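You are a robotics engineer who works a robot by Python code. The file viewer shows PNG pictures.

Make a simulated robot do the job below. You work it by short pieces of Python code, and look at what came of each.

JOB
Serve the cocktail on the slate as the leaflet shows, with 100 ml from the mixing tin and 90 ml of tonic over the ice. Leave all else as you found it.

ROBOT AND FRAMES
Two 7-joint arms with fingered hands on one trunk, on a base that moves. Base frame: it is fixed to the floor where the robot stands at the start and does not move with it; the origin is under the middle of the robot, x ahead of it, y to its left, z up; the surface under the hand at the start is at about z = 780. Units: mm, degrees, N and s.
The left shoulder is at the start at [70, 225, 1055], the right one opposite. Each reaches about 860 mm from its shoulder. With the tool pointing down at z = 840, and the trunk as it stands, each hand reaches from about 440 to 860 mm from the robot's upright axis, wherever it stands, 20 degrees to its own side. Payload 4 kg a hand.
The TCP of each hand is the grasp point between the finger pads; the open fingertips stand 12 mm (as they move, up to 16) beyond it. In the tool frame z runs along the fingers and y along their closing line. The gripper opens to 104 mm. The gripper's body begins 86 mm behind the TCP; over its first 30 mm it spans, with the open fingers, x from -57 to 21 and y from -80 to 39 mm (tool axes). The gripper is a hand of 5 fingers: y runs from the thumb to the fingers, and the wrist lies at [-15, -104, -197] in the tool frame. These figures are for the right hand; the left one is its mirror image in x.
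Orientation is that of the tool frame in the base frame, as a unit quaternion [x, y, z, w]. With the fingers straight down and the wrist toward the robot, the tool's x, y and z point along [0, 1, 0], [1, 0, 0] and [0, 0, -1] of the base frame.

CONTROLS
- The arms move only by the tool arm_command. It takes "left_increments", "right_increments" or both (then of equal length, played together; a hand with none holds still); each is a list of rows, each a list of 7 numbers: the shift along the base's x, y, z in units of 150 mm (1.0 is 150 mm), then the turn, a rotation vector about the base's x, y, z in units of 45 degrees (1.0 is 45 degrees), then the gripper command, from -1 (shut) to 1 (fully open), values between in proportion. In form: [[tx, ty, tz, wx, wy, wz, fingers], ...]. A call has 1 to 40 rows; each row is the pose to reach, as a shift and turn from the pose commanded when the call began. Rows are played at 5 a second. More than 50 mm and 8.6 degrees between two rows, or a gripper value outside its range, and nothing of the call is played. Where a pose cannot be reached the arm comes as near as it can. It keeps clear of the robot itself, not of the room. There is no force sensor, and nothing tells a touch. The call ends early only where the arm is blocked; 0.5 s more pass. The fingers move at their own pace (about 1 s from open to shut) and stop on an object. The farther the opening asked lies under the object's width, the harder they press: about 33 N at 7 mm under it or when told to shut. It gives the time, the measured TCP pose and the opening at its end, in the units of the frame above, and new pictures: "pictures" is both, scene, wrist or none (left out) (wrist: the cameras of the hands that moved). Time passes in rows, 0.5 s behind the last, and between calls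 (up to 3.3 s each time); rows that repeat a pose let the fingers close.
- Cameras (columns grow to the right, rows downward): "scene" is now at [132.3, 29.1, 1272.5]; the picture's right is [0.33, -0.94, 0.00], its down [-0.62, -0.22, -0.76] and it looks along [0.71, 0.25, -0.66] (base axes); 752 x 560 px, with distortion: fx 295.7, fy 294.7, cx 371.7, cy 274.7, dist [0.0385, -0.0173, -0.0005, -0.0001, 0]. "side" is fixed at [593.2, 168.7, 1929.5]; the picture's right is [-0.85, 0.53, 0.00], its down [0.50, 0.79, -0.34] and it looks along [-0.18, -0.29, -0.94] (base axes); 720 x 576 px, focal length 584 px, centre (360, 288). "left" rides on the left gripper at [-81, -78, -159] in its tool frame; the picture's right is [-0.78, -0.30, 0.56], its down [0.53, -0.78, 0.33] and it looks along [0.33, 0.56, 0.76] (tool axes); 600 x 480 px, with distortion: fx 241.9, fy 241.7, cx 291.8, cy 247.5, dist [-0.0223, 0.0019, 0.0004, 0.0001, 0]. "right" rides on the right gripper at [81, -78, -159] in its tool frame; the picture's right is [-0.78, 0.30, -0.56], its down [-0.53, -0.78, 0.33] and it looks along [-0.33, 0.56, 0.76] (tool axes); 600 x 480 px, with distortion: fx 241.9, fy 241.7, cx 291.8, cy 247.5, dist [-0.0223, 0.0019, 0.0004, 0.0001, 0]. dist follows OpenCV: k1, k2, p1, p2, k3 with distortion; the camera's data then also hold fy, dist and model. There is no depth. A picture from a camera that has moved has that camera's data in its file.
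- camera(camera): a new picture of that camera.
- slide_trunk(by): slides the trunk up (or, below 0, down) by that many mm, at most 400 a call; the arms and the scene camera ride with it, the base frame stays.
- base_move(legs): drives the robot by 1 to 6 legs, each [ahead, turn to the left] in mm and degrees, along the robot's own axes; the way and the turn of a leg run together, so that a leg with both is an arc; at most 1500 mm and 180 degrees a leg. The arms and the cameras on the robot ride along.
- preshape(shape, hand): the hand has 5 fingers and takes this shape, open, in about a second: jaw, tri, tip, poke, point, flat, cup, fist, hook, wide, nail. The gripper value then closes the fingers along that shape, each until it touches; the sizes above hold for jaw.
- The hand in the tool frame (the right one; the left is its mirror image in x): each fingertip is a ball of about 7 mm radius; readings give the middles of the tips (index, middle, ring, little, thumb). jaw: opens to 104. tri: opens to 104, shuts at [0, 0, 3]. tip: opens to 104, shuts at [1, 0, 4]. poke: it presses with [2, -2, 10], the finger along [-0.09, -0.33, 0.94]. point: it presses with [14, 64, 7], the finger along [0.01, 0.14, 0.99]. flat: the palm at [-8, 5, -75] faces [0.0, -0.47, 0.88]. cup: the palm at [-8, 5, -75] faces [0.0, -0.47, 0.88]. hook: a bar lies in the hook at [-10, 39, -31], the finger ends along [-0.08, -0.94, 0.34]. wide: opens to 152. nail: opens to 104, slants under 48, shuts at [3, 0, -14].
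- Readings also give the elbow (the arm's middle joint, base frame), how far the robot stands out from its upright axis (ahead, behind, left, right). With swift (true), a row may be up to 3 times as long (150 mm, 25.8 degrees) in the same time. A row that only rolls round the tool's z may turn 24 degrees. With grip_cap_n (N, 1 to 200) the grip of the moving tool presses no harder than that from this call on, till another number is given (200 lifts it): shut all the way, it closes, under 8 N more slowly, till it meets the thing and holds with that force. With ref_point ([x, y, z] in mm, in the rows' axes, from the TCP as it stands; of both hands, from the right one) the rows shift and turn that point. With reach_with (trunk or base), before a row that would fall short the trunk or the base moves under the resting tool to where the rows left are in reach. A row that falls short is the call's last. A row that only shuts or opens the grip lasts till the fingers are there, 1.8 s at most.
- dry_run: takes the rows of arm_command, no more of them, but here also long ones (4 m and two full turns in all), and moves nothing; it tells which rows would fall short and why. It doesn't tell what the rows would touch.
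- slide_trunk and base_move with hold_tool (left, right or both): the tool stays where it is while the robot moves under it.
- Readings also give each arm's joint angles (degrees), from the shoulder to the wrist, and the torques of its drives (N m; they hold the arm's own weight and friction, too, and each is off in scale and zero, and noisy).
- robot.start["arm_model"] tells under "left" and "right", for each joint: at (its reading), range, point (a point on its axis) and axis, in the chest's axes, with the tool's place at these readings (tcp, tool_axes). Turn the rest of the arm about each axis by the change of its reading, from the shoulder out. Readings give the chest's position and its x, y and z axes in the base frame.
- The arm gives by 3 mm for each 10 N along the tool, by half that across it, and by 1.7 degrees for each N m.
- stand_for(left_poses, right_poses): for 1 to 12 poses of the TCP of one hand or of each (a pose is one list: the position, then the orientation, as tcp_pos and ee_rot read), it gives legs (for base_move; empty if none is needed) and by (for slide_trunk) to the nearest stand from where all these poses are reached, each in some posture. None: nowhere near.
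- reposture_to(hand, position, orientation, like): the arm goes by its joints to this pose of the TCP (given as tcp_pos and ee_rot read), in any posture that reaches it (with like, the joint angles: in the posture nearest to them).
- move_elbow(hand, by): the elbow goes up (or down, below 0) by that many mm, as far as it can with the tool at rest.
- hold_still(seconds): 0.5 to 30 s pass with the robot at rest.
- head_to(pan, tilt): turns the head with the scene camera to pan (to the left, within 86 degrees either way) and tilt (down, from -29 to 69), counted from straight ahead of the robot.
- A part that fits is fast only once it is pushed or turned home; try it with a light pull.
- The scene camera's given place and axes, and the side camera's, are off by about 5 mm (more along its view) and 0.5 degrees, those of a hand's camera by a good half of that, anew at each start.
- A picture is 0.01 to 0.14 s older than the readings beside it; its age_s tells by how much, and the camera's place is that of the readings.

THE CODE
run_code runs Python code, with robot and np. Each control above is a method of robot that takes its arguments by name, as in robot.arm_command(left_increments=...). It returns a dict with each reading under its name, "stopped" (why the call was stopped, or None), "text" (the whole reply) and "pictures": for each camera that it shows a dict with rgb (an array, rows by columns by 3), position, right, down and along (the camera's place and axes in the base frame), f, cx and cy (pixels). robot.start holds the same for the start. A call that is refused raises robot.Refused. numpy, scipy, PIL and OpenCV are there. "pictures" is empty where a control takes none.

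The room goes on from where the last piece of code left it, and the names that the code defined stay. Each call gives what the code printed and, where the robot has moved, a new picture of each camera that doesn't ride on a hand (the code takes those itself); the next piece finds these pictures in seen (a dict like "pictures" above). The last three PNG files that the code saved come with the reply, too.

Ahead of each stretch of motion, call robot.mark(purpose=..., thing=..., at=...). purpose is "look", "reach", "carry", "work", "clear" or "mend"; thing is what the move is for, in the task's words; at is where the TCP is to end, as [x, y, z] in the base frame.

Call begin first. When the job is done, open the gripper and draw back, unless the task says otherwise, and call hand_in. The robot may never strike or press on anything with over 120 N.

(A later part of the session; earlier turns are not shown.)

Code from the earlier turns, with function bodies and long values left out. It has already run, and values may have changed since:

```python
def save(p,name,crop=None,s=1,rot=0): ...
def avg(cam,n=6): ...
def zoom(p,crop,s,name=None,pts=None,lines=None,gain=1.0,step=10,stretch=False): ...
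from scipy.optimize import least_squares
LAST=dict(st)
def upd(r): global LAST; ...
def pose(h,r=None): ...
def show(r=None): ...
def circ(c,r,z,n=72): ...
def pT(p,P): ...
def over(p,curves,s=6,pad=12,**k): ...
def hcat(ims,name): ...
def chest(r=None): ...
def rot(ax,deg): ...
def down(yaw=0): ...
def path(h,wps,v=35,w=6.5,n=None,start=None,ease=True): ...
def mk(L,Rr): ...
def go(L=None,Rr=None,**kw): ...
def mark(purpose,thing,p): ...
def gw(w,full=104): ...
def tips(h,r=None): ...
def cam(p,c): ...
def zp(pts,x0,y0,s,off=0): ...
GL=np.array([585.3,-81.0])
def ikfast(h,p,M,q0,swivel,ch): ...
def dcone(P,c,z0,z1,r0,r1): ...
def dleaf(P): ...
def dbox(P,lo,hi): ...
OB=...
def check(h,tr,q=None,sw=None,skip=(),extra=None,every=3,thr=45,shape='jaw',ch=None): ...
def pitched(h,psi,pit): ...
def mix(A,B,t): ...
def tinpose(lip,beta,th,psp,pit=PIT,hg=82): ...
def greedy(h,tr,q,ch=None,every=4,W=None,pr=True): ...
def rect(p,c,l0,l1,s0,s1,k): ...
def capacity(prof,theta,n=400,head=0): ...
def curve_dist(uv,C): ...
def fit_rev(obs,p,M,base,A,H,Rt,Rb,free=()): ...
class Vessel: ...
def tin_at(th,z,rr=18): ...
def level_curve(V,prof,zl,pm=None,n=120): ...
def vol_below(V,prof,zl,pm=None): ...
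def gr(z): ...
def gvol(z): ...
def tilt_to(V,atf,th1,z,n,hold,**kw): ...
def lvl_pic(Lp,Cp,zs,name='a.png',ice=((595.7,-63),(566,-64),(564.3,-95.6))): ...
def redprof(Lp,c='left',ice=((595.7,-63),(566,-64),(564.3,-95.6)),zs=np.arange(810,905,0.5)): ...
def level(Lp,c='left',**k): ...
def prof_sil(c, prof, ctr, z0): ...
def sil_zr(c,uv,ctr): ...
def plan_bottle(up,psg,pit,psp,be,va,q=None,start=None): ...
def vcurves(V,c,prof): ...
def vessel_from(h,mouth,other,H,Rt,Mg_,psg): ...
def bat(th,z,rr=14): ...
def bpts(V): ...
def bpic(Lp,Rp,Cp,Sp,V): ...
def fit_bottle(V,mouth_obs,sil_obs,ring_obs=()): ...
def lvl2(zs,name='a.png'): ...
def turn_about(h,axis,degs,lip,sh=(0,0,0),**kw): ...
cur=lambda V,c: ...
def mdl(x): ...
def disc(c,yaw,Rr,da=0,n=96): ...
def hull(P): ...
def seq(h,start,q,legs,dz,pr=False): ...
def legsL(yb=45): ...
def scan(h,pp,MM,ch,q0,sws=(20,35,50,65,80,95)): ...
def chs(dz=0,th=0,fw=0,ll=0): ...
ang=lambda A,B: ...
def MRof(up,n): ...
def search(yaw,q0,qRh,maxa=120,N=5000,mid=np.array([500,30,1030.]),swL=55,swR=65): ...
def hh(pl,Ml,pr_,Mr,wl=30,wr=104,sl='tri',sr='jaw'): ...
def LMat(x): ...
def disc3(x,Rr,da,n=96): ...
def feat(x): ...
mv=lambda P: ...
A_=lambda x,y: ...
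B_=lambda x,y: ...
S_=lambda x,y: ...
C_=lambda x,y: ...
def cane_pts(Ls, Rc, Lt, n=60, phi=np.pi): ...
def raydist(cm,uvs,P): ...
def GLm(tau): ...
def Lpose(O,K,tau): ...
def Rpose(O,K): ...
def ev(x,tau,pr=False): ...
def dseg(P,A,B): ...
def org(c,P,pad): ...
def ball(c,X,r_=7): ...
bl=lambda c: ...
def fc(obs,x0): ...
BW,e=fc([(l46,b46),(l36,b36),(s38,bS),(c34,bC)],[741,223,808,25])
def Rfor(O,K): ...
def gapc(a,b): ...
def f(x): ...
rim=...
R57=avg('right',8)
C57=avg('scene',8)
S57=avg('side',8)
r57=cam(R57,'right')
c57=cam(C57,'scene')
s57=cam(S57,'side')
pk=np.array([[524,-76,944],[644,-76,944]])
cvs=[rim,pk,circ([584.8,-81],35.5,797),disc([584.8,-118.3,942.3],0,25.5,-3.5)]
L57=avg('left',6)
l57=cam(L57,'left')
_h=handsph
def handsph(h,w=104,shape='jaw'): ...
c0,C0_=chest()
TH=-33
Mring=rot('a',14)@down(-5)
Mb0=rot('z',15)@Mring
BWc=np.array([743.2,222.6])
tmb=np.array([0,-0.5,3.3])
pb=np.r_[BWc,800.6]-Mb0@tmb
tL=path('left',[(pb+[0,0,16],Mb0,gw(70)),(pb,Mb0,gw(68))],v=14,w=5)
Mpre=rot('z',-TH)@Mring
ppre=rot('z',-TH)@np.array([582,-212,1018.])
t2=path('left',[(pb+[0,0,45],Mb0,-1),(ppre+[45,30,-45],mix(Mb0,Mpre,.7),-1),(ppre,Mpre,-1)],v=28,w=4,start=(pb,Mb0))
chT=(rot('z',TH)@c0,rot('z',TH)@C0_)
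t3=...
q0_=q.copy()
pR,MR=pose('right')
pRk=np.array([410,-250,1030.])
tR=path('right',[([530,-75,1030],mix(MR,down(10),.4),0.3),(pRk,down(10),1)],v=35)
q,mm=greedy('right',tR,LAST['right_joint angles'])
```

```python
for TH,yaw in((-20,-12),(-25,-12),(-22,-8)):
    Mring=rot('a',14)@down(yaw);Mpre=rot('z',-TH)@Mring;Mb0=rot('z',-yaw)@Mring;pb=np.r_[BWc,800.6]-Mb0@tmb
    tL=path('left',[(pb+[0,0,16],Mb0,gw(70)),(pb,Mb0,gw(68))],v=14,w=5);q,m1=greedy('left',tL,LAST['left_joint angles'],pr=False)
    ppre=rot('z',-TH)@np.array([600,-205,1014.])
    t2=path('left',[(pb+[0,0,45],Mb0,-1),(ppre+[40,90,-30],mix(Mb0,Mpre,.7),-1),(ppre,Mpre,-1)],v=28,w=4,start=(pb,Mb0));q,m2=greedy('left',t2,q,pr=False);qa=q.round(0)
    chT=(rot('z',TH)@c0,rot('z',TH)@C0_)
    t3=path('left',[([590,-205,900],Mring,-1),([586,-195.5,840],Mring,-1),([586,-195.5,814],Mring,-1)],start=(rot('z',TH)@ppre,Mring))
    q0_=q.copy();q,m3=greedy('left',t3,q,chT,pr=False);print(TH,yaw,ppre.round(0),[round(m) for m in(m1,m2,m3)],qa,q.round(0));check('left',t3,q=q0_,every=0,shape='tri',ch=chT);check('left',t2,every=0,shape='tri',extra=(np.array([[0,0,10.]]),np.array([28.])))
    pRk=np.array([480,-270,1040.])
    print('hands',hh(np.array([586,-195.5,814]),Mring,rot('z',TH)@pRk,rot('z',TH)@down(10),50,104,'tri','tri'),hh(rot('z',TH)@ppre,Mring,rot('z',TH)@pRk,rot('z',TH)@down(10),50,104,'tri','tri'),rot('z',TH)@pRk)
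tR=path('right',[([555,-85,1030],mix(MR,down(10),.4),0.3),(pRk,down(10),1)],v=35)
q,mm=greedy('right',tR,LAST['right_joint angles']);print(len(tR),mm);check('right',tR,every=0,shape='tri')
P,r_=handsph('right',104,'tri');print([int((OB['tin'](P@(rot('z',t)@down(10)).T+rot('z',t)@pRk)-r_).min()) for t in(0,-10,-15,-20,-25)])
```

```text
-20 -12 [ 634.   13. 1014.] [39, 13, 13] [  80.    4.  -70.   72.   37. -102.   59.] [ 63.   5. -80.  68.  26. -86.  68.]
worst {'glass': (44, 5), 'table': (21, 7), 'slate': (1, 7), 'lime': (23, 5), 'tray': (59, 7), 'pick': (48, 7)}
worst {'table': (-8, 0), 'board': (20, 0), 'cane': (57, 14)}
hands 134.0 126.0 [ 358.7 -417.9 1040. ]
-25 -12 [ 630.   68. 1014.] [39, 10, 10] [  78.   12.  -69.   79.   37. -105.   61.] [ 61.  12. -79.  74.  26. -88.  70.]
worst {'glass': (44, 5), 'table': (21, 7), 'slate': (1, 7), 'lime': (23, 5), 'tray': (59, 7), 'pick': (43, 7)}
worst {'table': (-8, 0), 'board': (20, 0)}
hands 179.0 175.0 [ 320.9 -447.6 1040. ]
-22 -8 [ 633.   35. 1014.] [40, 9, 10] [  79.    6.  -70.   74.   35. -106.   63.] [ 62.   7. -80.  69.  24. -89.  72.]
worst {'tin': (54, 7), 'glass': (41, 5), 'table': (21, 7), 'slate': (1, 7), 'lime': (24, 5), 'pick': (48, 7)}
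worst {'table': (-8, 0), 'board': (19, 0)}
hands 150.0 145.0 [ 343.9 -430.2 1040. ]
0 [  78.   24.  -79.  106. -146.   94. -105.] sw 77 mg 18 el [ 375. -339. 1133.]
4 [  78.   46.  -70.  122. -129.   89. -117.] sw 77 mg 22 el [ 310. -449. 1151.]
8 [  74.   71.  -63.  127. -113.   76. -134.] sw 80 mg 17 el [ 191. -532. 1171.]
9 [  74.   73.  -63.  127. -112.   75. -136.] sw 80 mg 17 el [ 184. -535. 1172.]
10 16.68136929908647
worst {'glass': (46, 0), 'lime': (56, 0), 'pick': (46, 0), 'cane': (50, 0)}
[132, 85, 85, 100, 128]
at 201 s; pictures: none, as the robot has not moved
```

```python
TH=-22;Mring=rot('a',14)@down(-12);Mb0=rot('z',12)@Mring;pb=np.r_[BWc,801.3]-Mb0@tmb
tL=path('left',[(pb+[0,0,18],Mb0,gw(72)),(pb,Mb0,gw(68))],n=9)
tR=path('right',[([555,-85,1030],mix(MR,down(10),.4),0.3),(pRk,down(10),1)],v=35)
print(robot.dry_run(**mk(tL,tR))['text'][:60])
mark('reach','bowl of seeds',pb)
go(L=tL,Rr=tR)
L58=avg('left');l58=cam(L58,'left');T=tips('left');print(LAST['left_fingertips'],T[[0,1,4]])
over(l58,[circ(BWc,BW[3],BW[2])]+[ball(l58,T[i]) for i in(0,1,4)],s=8,pad=12,stretch=True).save('a.png')
R58=avg('right',8);C58=avg('scene',8);S58=avg('side',8);r58=cam(R58,'right');c58=cam(C58,'scene');s58=cam(S58,'side')
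hcat([zoom(C58,(362,270,436,356),9,lines=[pT(c58,c) for c in cvs[:1]]),zoom(S58,(215,215,315,320),8,lines=[pT(s58,c) for c in cvs[:1]])],'b.png')
Lr=pT(r58,np.vstack([rim,circ(GL,60,790),circ(GL,60,960)]));zoom(R58,(int(Lr[:,0].min()),max(0,int(Lr[:,1].min())),int(Lr[:,0].max()),int(Lr[:,1].max())),8,'c.png')
```

```text
every row is in reach
left fingertips at the last pose, as n
left err [-1.2 -2.3  0.1] [-0.1 -0.  -0.2]
right err [1.8 2.6 1.3] [-0.2 -0.3 -0.1]
t 203.7 base [0.8, -0.6, -20.3] chest [1.0, -0.6, 1195.6]
left [742.7 219.5 804.6] z [-0.05, 0.24, -0.97] y [1.0, 0.0, -0.05] w 67.6 tri q [65.0, 16.2, -71.0, 42.8, 35.7, -55.7, 31.8] el [ 365.9  299.5 1065.7]
right [ 481.8 -267.4 1041.3] z [0.01, -0.0, -1.0] y [0.98, 0.17, 0.0] w 98.6 tri q [74.5, 72.4, -64.0, 127.1, -112.9, 74.9, -135.2] el [ 186.2 -534.4 1172.1]
[[-8.6, 41.3, 3.8], [9.2, 41.0, 3.6], [25.0, -7.1, -56.3], [36.2, -7.4, -61.7], [0.0, -42.9, 2.8]] [[783.6 212.2 796.8]
 [783.5 229.4 801.2]
 [699.7 220.1 804. ]]
at 204 s; pictures: scene, side, a.png, b.png, c.png
```

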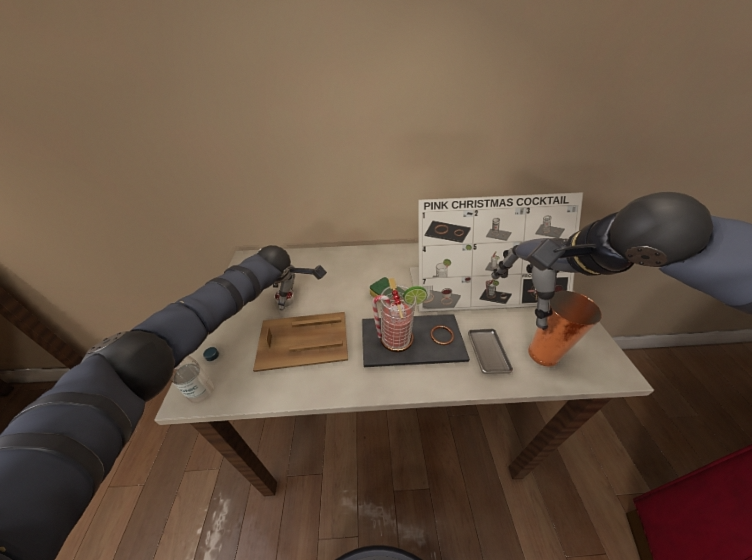

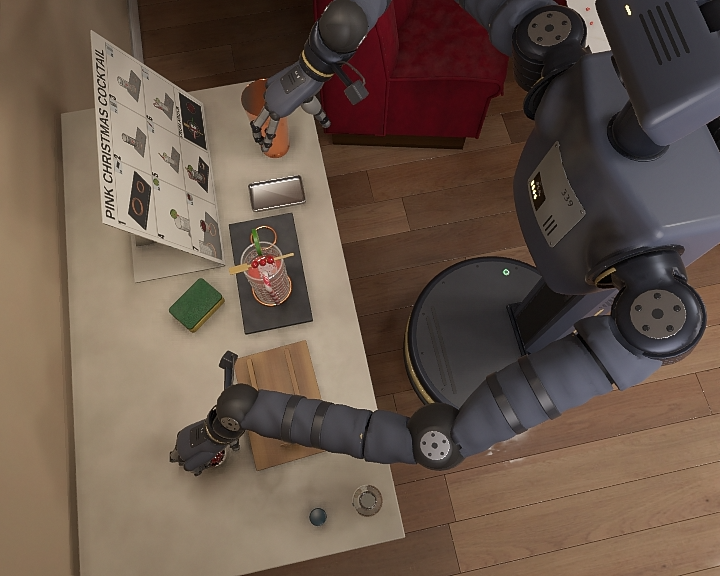

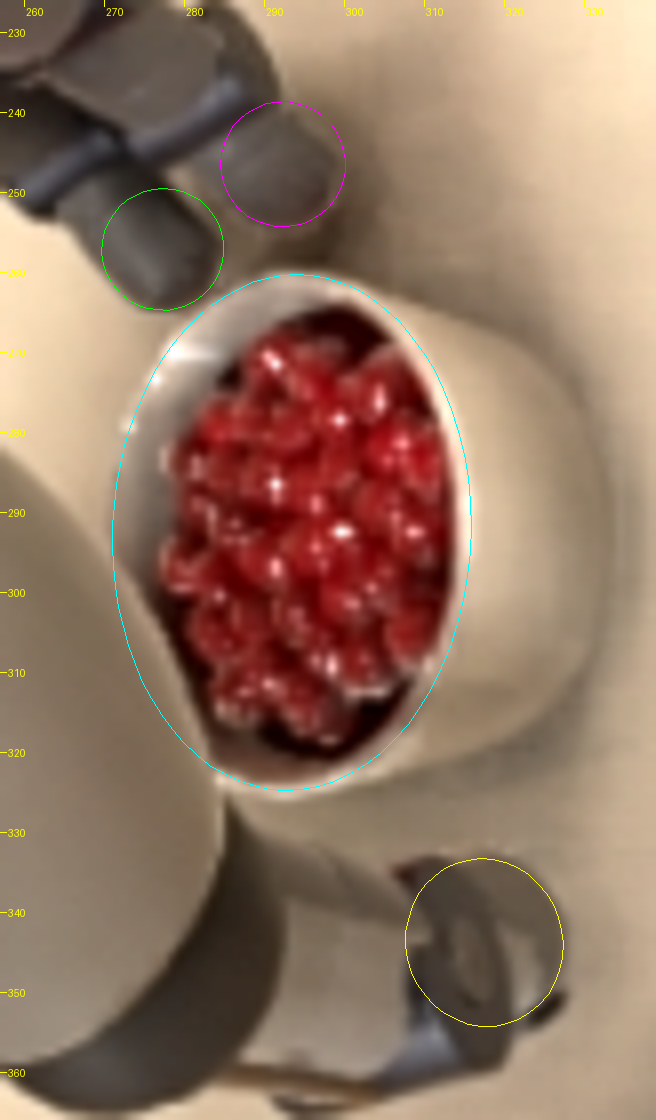

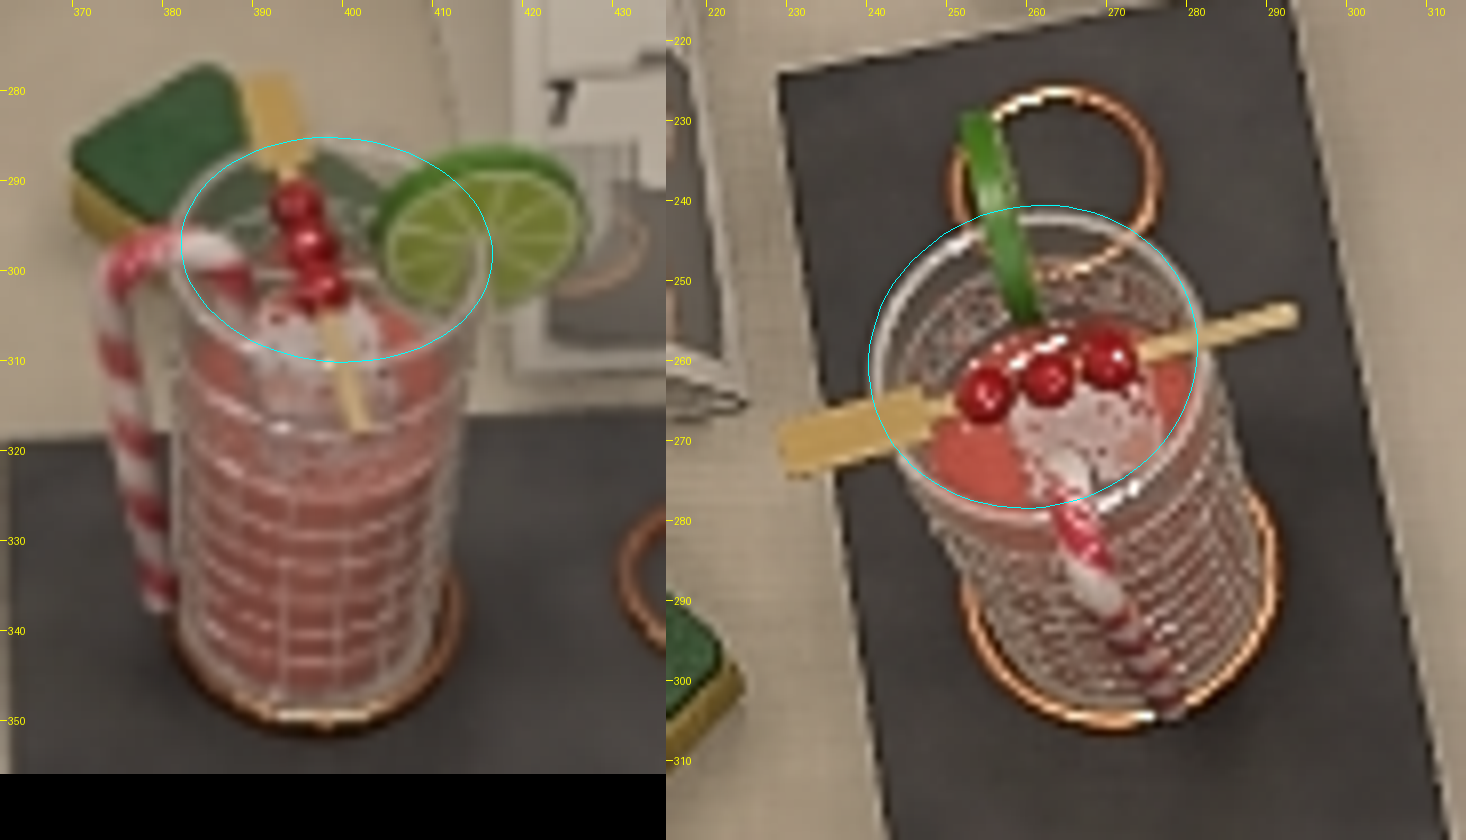

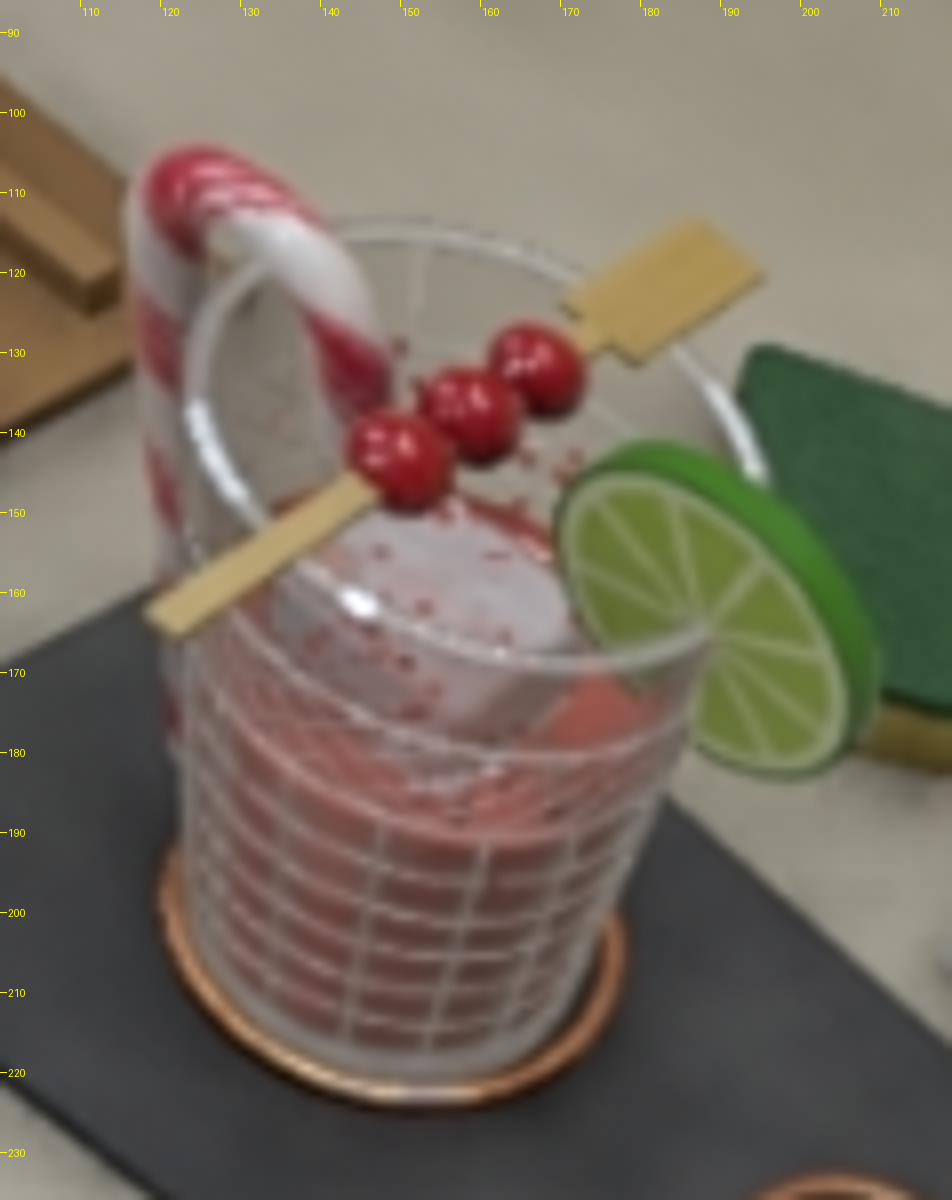

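```python
p,M=pose('left');p1=p+[1.0,2.6,0]
go(L=[(p1,M,gw(58)),(p1,M,-1)],grip_cap_n=14)
L59=avg('left');l59=cam(L59,'left');T=tips('left');print(LAST['left_fingertips'],T[[0,1,4]])
over(l59,[circ(BWc,BW[3],BW[2]),circ(BWc,20.7,779)],s=9,pad=20,stretch=True).save('a.png')
```

```text
left err [ 1.   0.4 -0.4] [ 0.  -0.   0.2]
t 205.6 base [0.8, -0.6, -20.3] chest [1.2, -0.6, 1195.6]
left [744.6 222.5 804.2] z [-0.05, 0.24, -0.97] y [1.0, 0.01, -0.05] w 43.8 tri q [65.1, 16.1, -70.9, 42.2, 35.9, -55.4, 31.4] el [ 367.2  297.3 1065.7]
right [ 482.3 -267.7 1040.9] z [0.0, -0.0, -1.0] y [0.99, 0.17, 0.0] w 98.6 tri q [74.5, 72.3, -64.0, 127.0, -112.9, 74.9, -135.2] el [ 186.2 -534.4 1172.1]
[[-9.3, 27.7, 3.6], [7.2, 29.4, 3.7], [25.4, -7.5, -59.9], [36.6, -7.3, -66.5], [-0.2, -30.5, 2.6]] [[772.1 214.5 797.1]
 [773.9 230.5 800.8]
 [714.  222.8 803.1]]
at 206 s; pictures: scene, side, a.png
```

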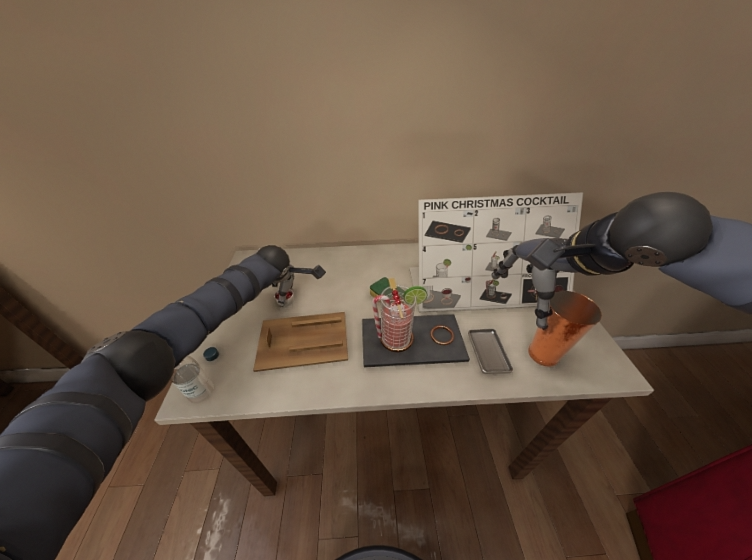

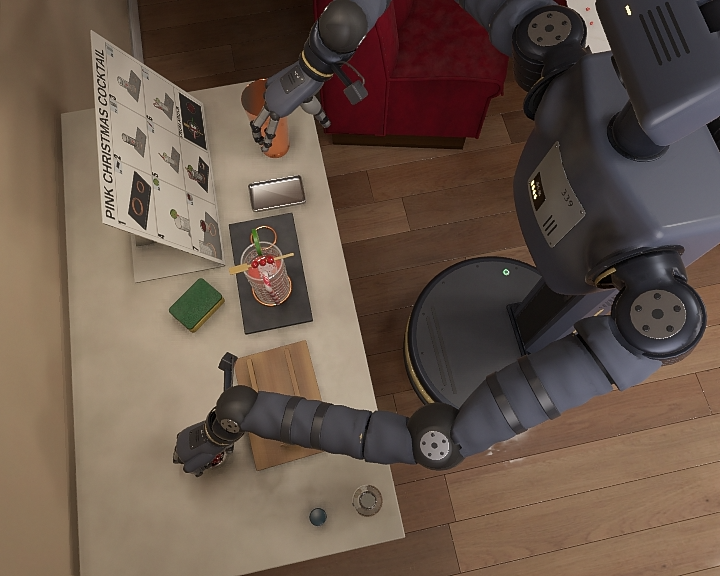

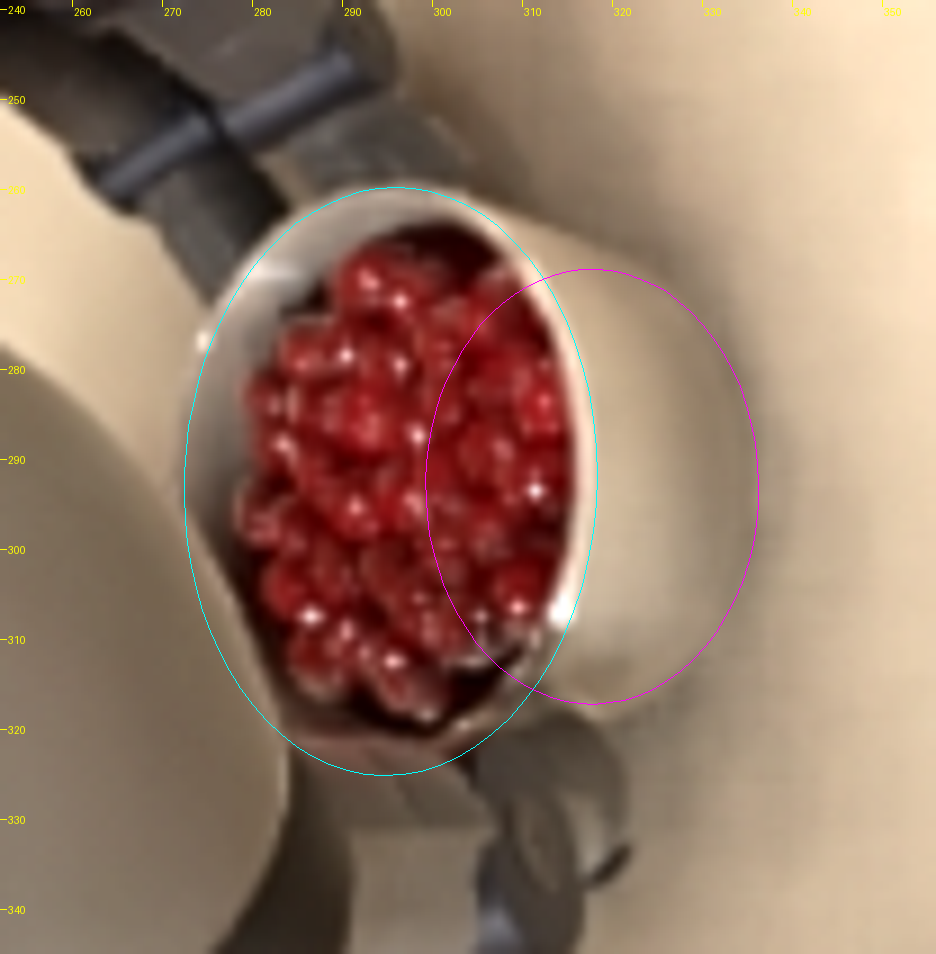

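```python
p,M=pose('left');Bin=M.T@(np.r_[BWc+[0.6,0],779]-p);Zin=M.T@np.array([0,0,1.]);Mg=M.copy()
Mring=rot('z',-12)@Mg;Mpre=rot('z',-TH)@Mring;ppre=rot('z',-TH)@np.array([600,-205,1016.])
t2=[(p+[0,0,4],M,-1)]+path('left',[(p+[0,0,45],M,-1),(ppre+[40,90,-30],mix(M,Mpre,.7),-1),(ppre,Mpre,-1)],v=26,w=4,start=(p+[0,0,4],M))
bowlP=(np.array([Bin+Zin*15]),np.array([30.]))
q,m=greedy('left',t2,LAST['left_joint angles']);print(len(t2),m);check('left',t2,every=0,shape='tri',extra=bowlP,skip=('table',))
print(robot.dry_run(**mk(t2,None))['text'][:60])
mark('carry','bowl of seeds',[586,-195.5,814.3])
go(L=t2)
L60=avg('left');l60=cam(L60,'left');print(LAST['left_fingertips'])
def bowlcv(p,M,Bin_=None,Zin_=None):
    Bin_=Bin if Bin_ is None else Bin_;Zin_=Zin if Zin_ is None else Zin_
    z=M@Zin_;b=p+M@Bin_;x=np.cross([0,1,0],z);x/=np.linalg.norm(x);A=np.c_[x,np.cross(z,x),z]
    return [circ([0,0],BW[3],28.8)@A.T+b,circ([0,0],20.7,0)@A.T+b]
p,M=pose('left');over(l60,bowlcv(p,M),s=9,pad=20,stretch=True).save('a.png')
```

```text
0 [ 65.  17. -71.  43.  36. -56.  31.] sw 71 mg 40 el [ 366.  301. 1067.]
4 [ 70.  21. -70.  54.  37. -67.  34.] sw 70 mg 44 el [ 370.  323. 1094.]
8 [ 74.  21. -69.  71.  37. -85.  45.] sw 69 mg 30 el [ 376.  325. 1117.]
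12 [  78.   13.  -69.   76.   37. -100.   55.] sw 68 mg 15 el [ 391.  281. 1134.]
15 [  79.    7.  -69.   75.   36. -104.   59.] sw 68 mg 11 el [ 396.  247. 1139.]
16 11.068905095562869
worst {'board': (28, 0)}
every row is in reach
left fingertips at the last pose, as n
left err [-0.3  0.5  0.8] [-0.  0. -0.]
t 209.3 base [0.8, -0.6, -20.3] chest [-0.6, -1.0, 1198.4]
left [ 632.8   35.2 1016.8] z [-0.09, 0.22, -0.97] y [0.98, 0.18, -0.05] w 43.2 tri q [78.6, 7.1, -69.4, 75.0, 36.1, -103.6, 59.4] el [ 394.2  248.3 1141. ]
right [ 481.7 -269.5 1039.8] z [0.0, -0.0, -1.0] y [0.99, 0.17, 0.0] w 98.6 tri q [74.1, 72.4, -64.2, 127.1, -113.4, 74.5, -135.1] el [ 185.5 -535.  1177.1]
[[-9.3, 27.7, 3.6], [8.7, 27.3, 4.0], [25.3, -3.8, -65.9], [37.3, -6.2, -71.4], [-0.9, -29.6, 2.8]]
at 209 s; pictures: scene, side, a.png
```

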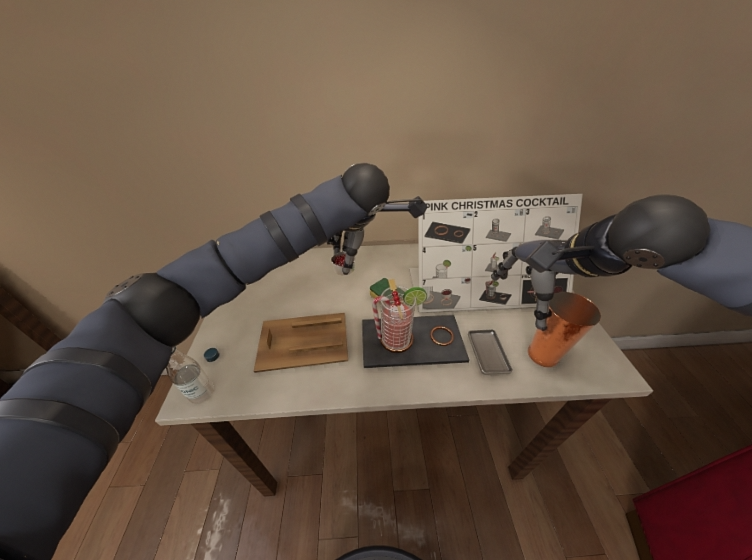

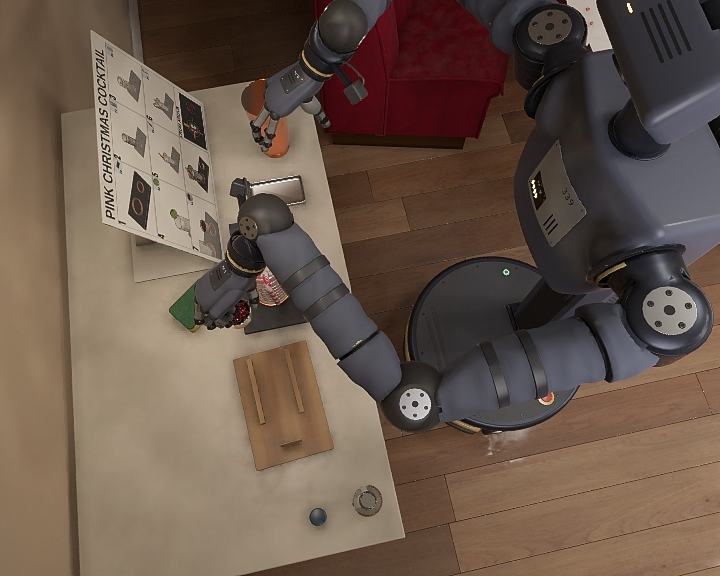

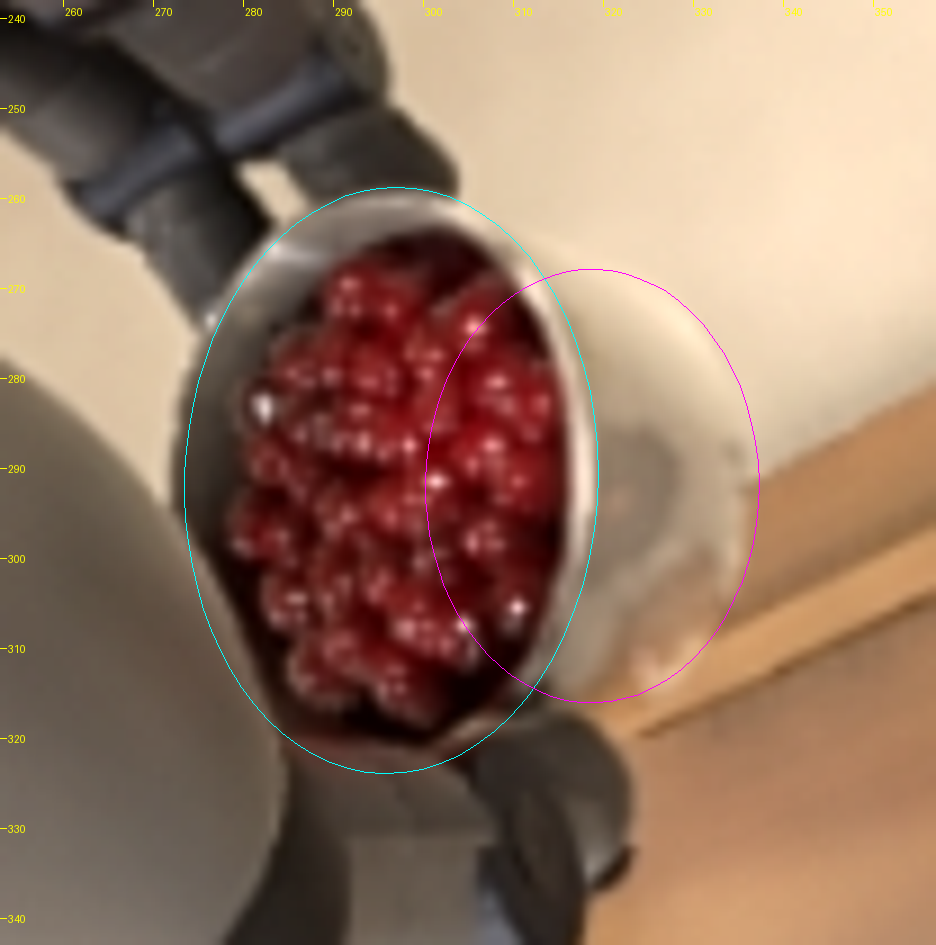

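```python
r=upd(robot.base_move(legs=[[0,TH]]));print(r['stopped']);show()
L61=avg('left');C61=avg('scene');S61=avg('side');l61=cam(L61,'left');c61=cam(C61,'scene');s61=cam(S61,'side')
p,M=pose('left');ringc=circ([586,-195.5],26.2,795);rim2=circ([584.6,-79.2],37.4,942)
save(L61,'a.png')
hcat([over(l61,[ringc,rim2],s=5,pad=12),over(c61,[ringc,rim2],s=7,pad=10)],'b.png')
over(s61,bowlcv(p,M)+[ball(s61,t) for t in tips('left')[[0,1,4]]],s=8,pad=25).save('c.png')
```

```text
None
t 211.0 base [3.3, 0.7, -42.3] chest [0.6, 0.3, 1199.5]
left [ 601.5 -203.5 1015.1] z [-0.0, 0.24, -0.97] y [0.98, -0.2, -0.05] w 43.0 tri q [78.6, 7.2, -69.3, 75.0, 36.0, -103.5, 59.3] el [ 457.9   81.7 1141.2]
right [ 346.7 -427.6 1040.9] z [0.0, -0.01, -1.0] y [0.98, -0.21, 0.0] w 98.6 tri q [74.1, 72.4, -64.2, 127.1, -113.3, 74.5, -135.1] el [ -26.1 -562.3 1177.3]
at 211 s; pictures: scene, side, a.png, b.png, c.png
```

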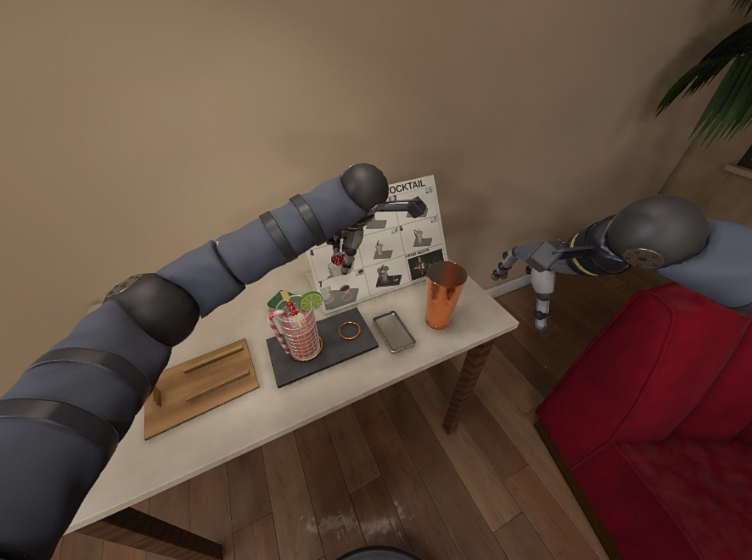

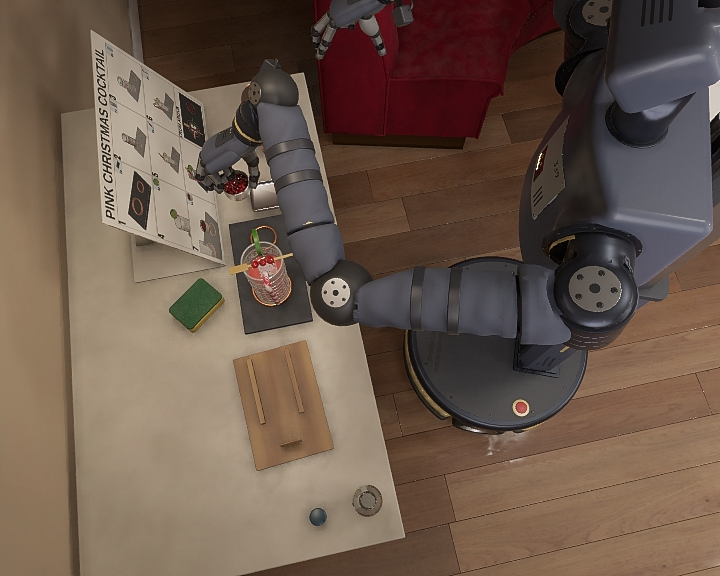

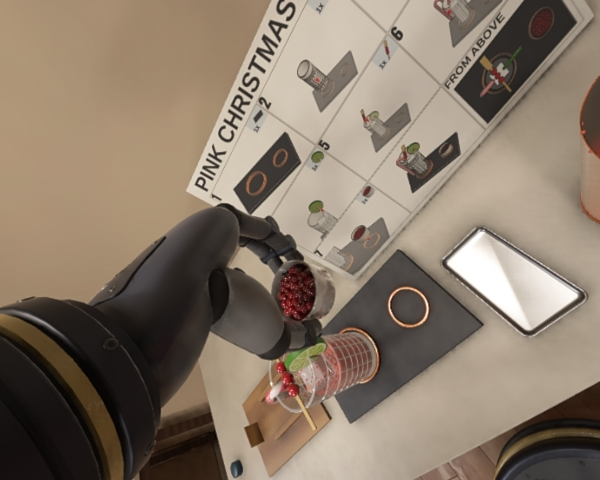

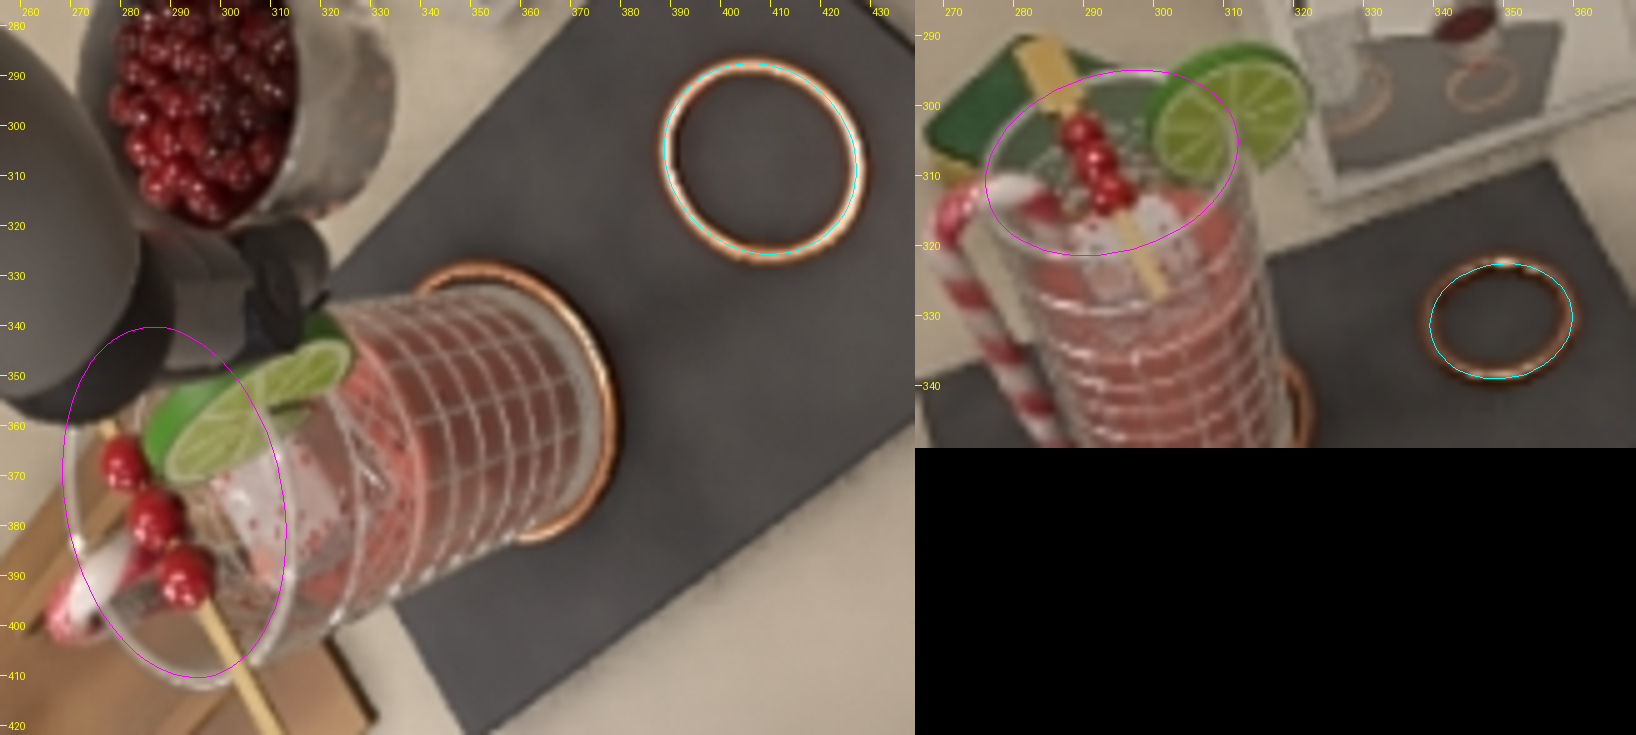

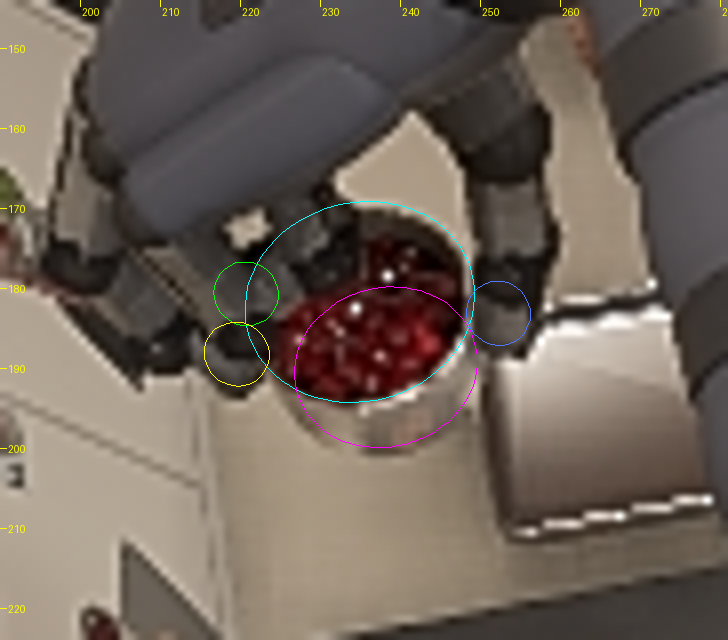

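```python
p,M=pose('left')
Mr_=rot('z',0)@M;tgt=np.array([586,-195.5,805.]);ph=tgt-Mr_@Bin
t3=path('left',[(ph+[3,-9,90],Mr_,-1),(ph+[0,-2,20],Mr_,-1),(ph,Mr_,-1)],v=24)
q,m=greedy('left',t3,LAST['left_joint angles']);print(len(t3),m,ph);check('left',t3,every=0,shape='tri',extra=bowlP,skip=('table',))
print(robot.dry_run(**mk(t3,None))['text'][:60])
go(L=t3)
L62=avg('left',8);C62=avg('scene',8);S62=avg('side',8);l62=cam(L62,'left');c62=cam(C62,'scene');s62=cam(S62,'side')
p,M=pose('left');print('bowl base',p+M@Bin,LAST['left_fingertips'])
over(l62,bowlcv(p,M)+[ringc],s=10,pad=10,stretch=True).save('a.png')
hcat([over(c62,bowlcv(p,M)+[ringc],s=16,pad=8,stretch=True),over(s62,bowlcv(p,M)+[ringc],s=16,pad=8,stretch=True)],'b.png')
```

```text
0 [  78.    7.  -70.   75.   36. -103.   60.] sw 68 mg 12 el [ 458.   83. 1138.]
4 [ 70.   8. -74.  75.  31. -97.  64.] sw 68 mg 18 el [ 448.   89. 1093.]
8 [ 63.   8. -78.  71.  26. -89.  68.] sw 68 mg 26 el [ 433.   97. 1054.]
9 [ 63.   8. -78.  71.  26. -88.  68.] sw 68 mg 27 el [ 432.   97. 1052.]
10 11.9023233597581 [ 586.9 -195.8  830.2]
worst {'glass': (44, 9), 'slate': (-10, 9), 'lime': (23, 9), 'tray': (47, 9), 'pick': (56, 9)}
every row is in reach
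left fingertips at the last pose, as n
left err [-1.   0.6  1.1] [ 0.1 -0.1 -0. ]
t 213.4 base [3.3, 0.7, -42.3] chest [0.9, -0.7, 1201.2]
left [ 585.9 -195.1  831.3] z [-0.0, 0.24, -0.97] y [0.98, -0.2, -0.05] w 43.0 tri q [61.9, 7.8, -77.4, 71.3, 24.7, -88.6, 67.1] el [ 428.4   95.5 1049.7]
right [ 345.9 -429.  1040.2] z [0.0, -0.0, -1.0] y [0.98, -0.21, 0.0] w 98.6 tri q [73.9, 72.5, -64.3, 127.1, -113.6, 74.3, -135.1] el [ -27.1 -565.8 1180. ]
bowl base [ 585.  -194.8  806.1] [[-9.3, 27.7, 3.6], [8.7, 27.3, 4.0], [25.3, -3.8, -65.9], [37.3, -6.2, -71.4], [-0.3, -30.5, 2.9]]
at 213 s; pictures: scene, side, a.png, b.png
```

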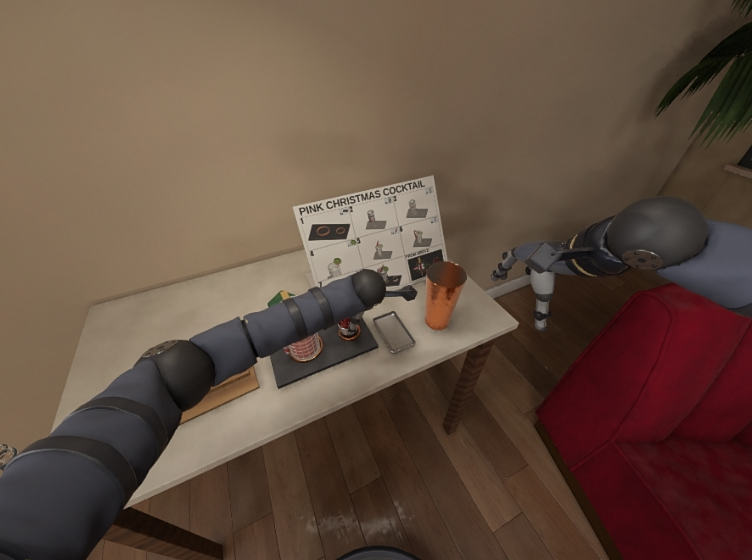

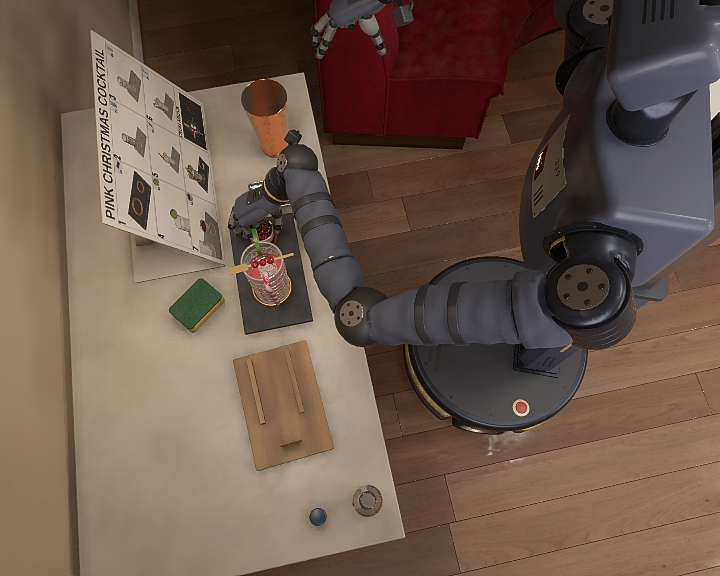

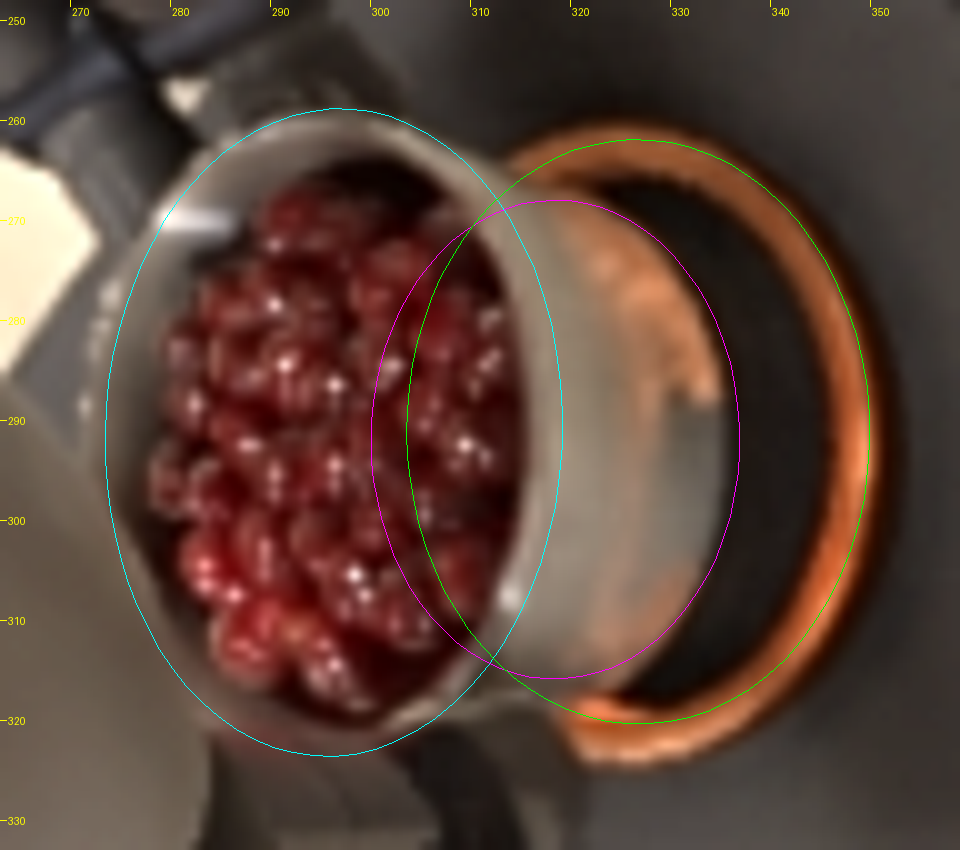

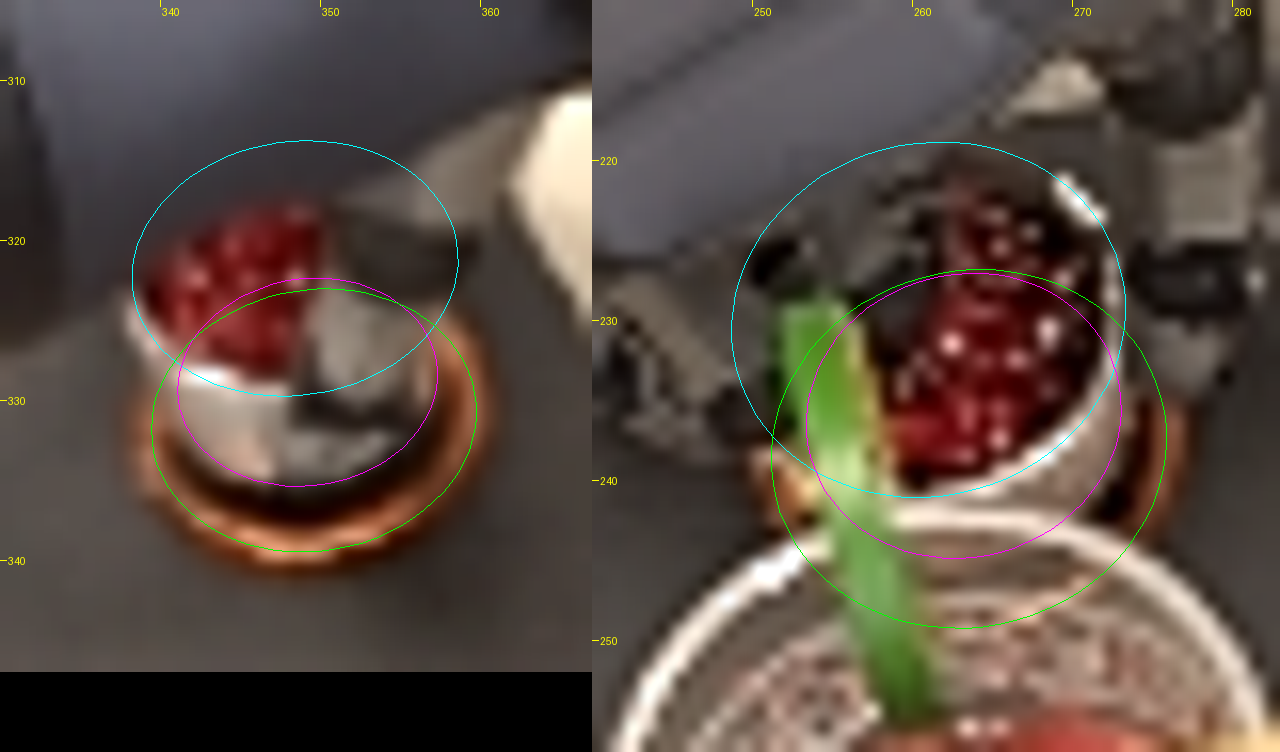

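```python
o_=org(l62,np.vstack(bowlcv(p,M)+[ringc]),10);print(o_)
rg=zp([(560,158),(640,150),(730,175),(810,260),(860,380),(865,480),(835,610),(770,695),(690,735),(600,732)],*o_,10)
bb=zp([(560,190),(630,220),(690,300),(724,410),(720,520),(690,610),(630,680)],*o_,10)
br=zp([(98,330),(150,220),(230,145),(330,115),(420,145),(500,235),(542,380),(540,500),(510,600),(450,690)],*o_,10)
def f(x): return curve_dist(np.array(rg),pT(l62,circ(x[:2],x[2],794.5,200)))
s=least_squares(f,[586,-195,26.5]);RG2=s.x;print('ring',s.x,np.sqrt(np.mean(s.fun**2)))
b0=p+M@Bin
def f(x):
    return np.r_[curve_dist(np.array(bb),pT(l62,circ(x[:2],x[4],b0[2],200))),curve_dist(np.array(br),pT(l62,circ(x[2:4],25.1,b0[2]+28.8,200))),(x[4]-21)*0.5]
s=least_squares(f,[*b0[:2],*b0[:2],21]);print('base',s.x[:2],s.x[4],'rim',s.x[2:4],np.sqrt(np.mean(s.fun**2)),'model',b0)
# same fit on the picture where the bowl still stood on the table
o2=org(l59,np.vstack([circ(BWc,BW[3],BW[2]),circ(BWc,20.7,779)]),20)
br2=zp([(203,340),(265,265),(330,205),(400,185),(480,215),(545,290),(585,420),(583,520),(562,610),(510,690)],*o2,9)
def f2(x): return curve_dist(np.array(br2),pT(l59,circ(x[:2],25.1,807.8,200)))
s2=least_squares(f2,BWc);print('rim on table',s2.x,np.sqrt(np.mean(s2.fun**2)))
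```

```text
(263, 248)
ring [ 585.8 -194.    26.7] 0.3686056654081954
base [ 586.5 -191.9] 22.81695955326731 rim [ 586.1 -193.6] 0.40618114570286146 model [ 585.  -194.8  806.1]
rim on table [743.8 223. ] 0.5594227899924482
at 213 s; pictures: none, as the robot has not moved
```

```python
p,M=pose('left');tq=np.array(LAST['left_joint torques'])
p1=p+[-0.3,-0.6,-16.8]
go(L=path('left',[(p1,M,-1)],v=6))
print(tq,LAST['left_joint torques'],LAST['left_fingertips'])
L63=avg('left',8);C63=avg('scene',8);l63=cam(L63,'left');c63=cam(C63,'scene')
p,M=pose('left');print('bowl base',p+M@Bin)
hcat([over(l63,bowlcv(p,M)+[ringc],s=9,pad=10,stretch=True),over(c63,bowlcv(p,M)+[ringc],s=16,pad=8,stretch=True)],'a.png')
hcat([zoom(L62,(262,248,358,332),8,stretch=True),zoom(L63,(262,248,358,332),8,stretch=True)],'b.png')
```

```text
left err [-0.2 -1.4  0.5] [-0.1  0.1  0. ]
t 214.6 base [3.3, 0.7, -42.3] chest [0.5, 0.1, 1198.4]
left [ 585.3 -197.1  815. ] z [-0.0, 0.24, -0.97] y [0.98, -0.2, -0.05] w 43.2 tri q [61.7, 7.5, -79.2, 69.7, 25.0, -86.6, 68.3] el [ 427.5   94.5 1045.3]
right [ 345.8 -428.9 1040.5] z [0.0, -0.01, -1.0] y [0.98, -0.21, 0.0] w 98.6 tri q [74.2, 72.4, -64.1, 127.0, -113.2, 74.6, -135.2] el [ -28.7 -564.4 1177.3]
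[16.4 -2.9  5.   2.2 -0.8  0.2  0. ] [15.47, -2.57, 4.58, 1.47, -0.8, 0.22, 0.07] [[-9.3, 27.7, 3.6], [10.0, 27.8, 4.6], [25.3, -3.8, -65.9], [37.3, -6.2, -71.4], [0.9, -29.5, 2.5]]
bowl base [ 584.5 -196.9  789.8]
at 215 s; pictures: scene, side, a.png, b.png
```

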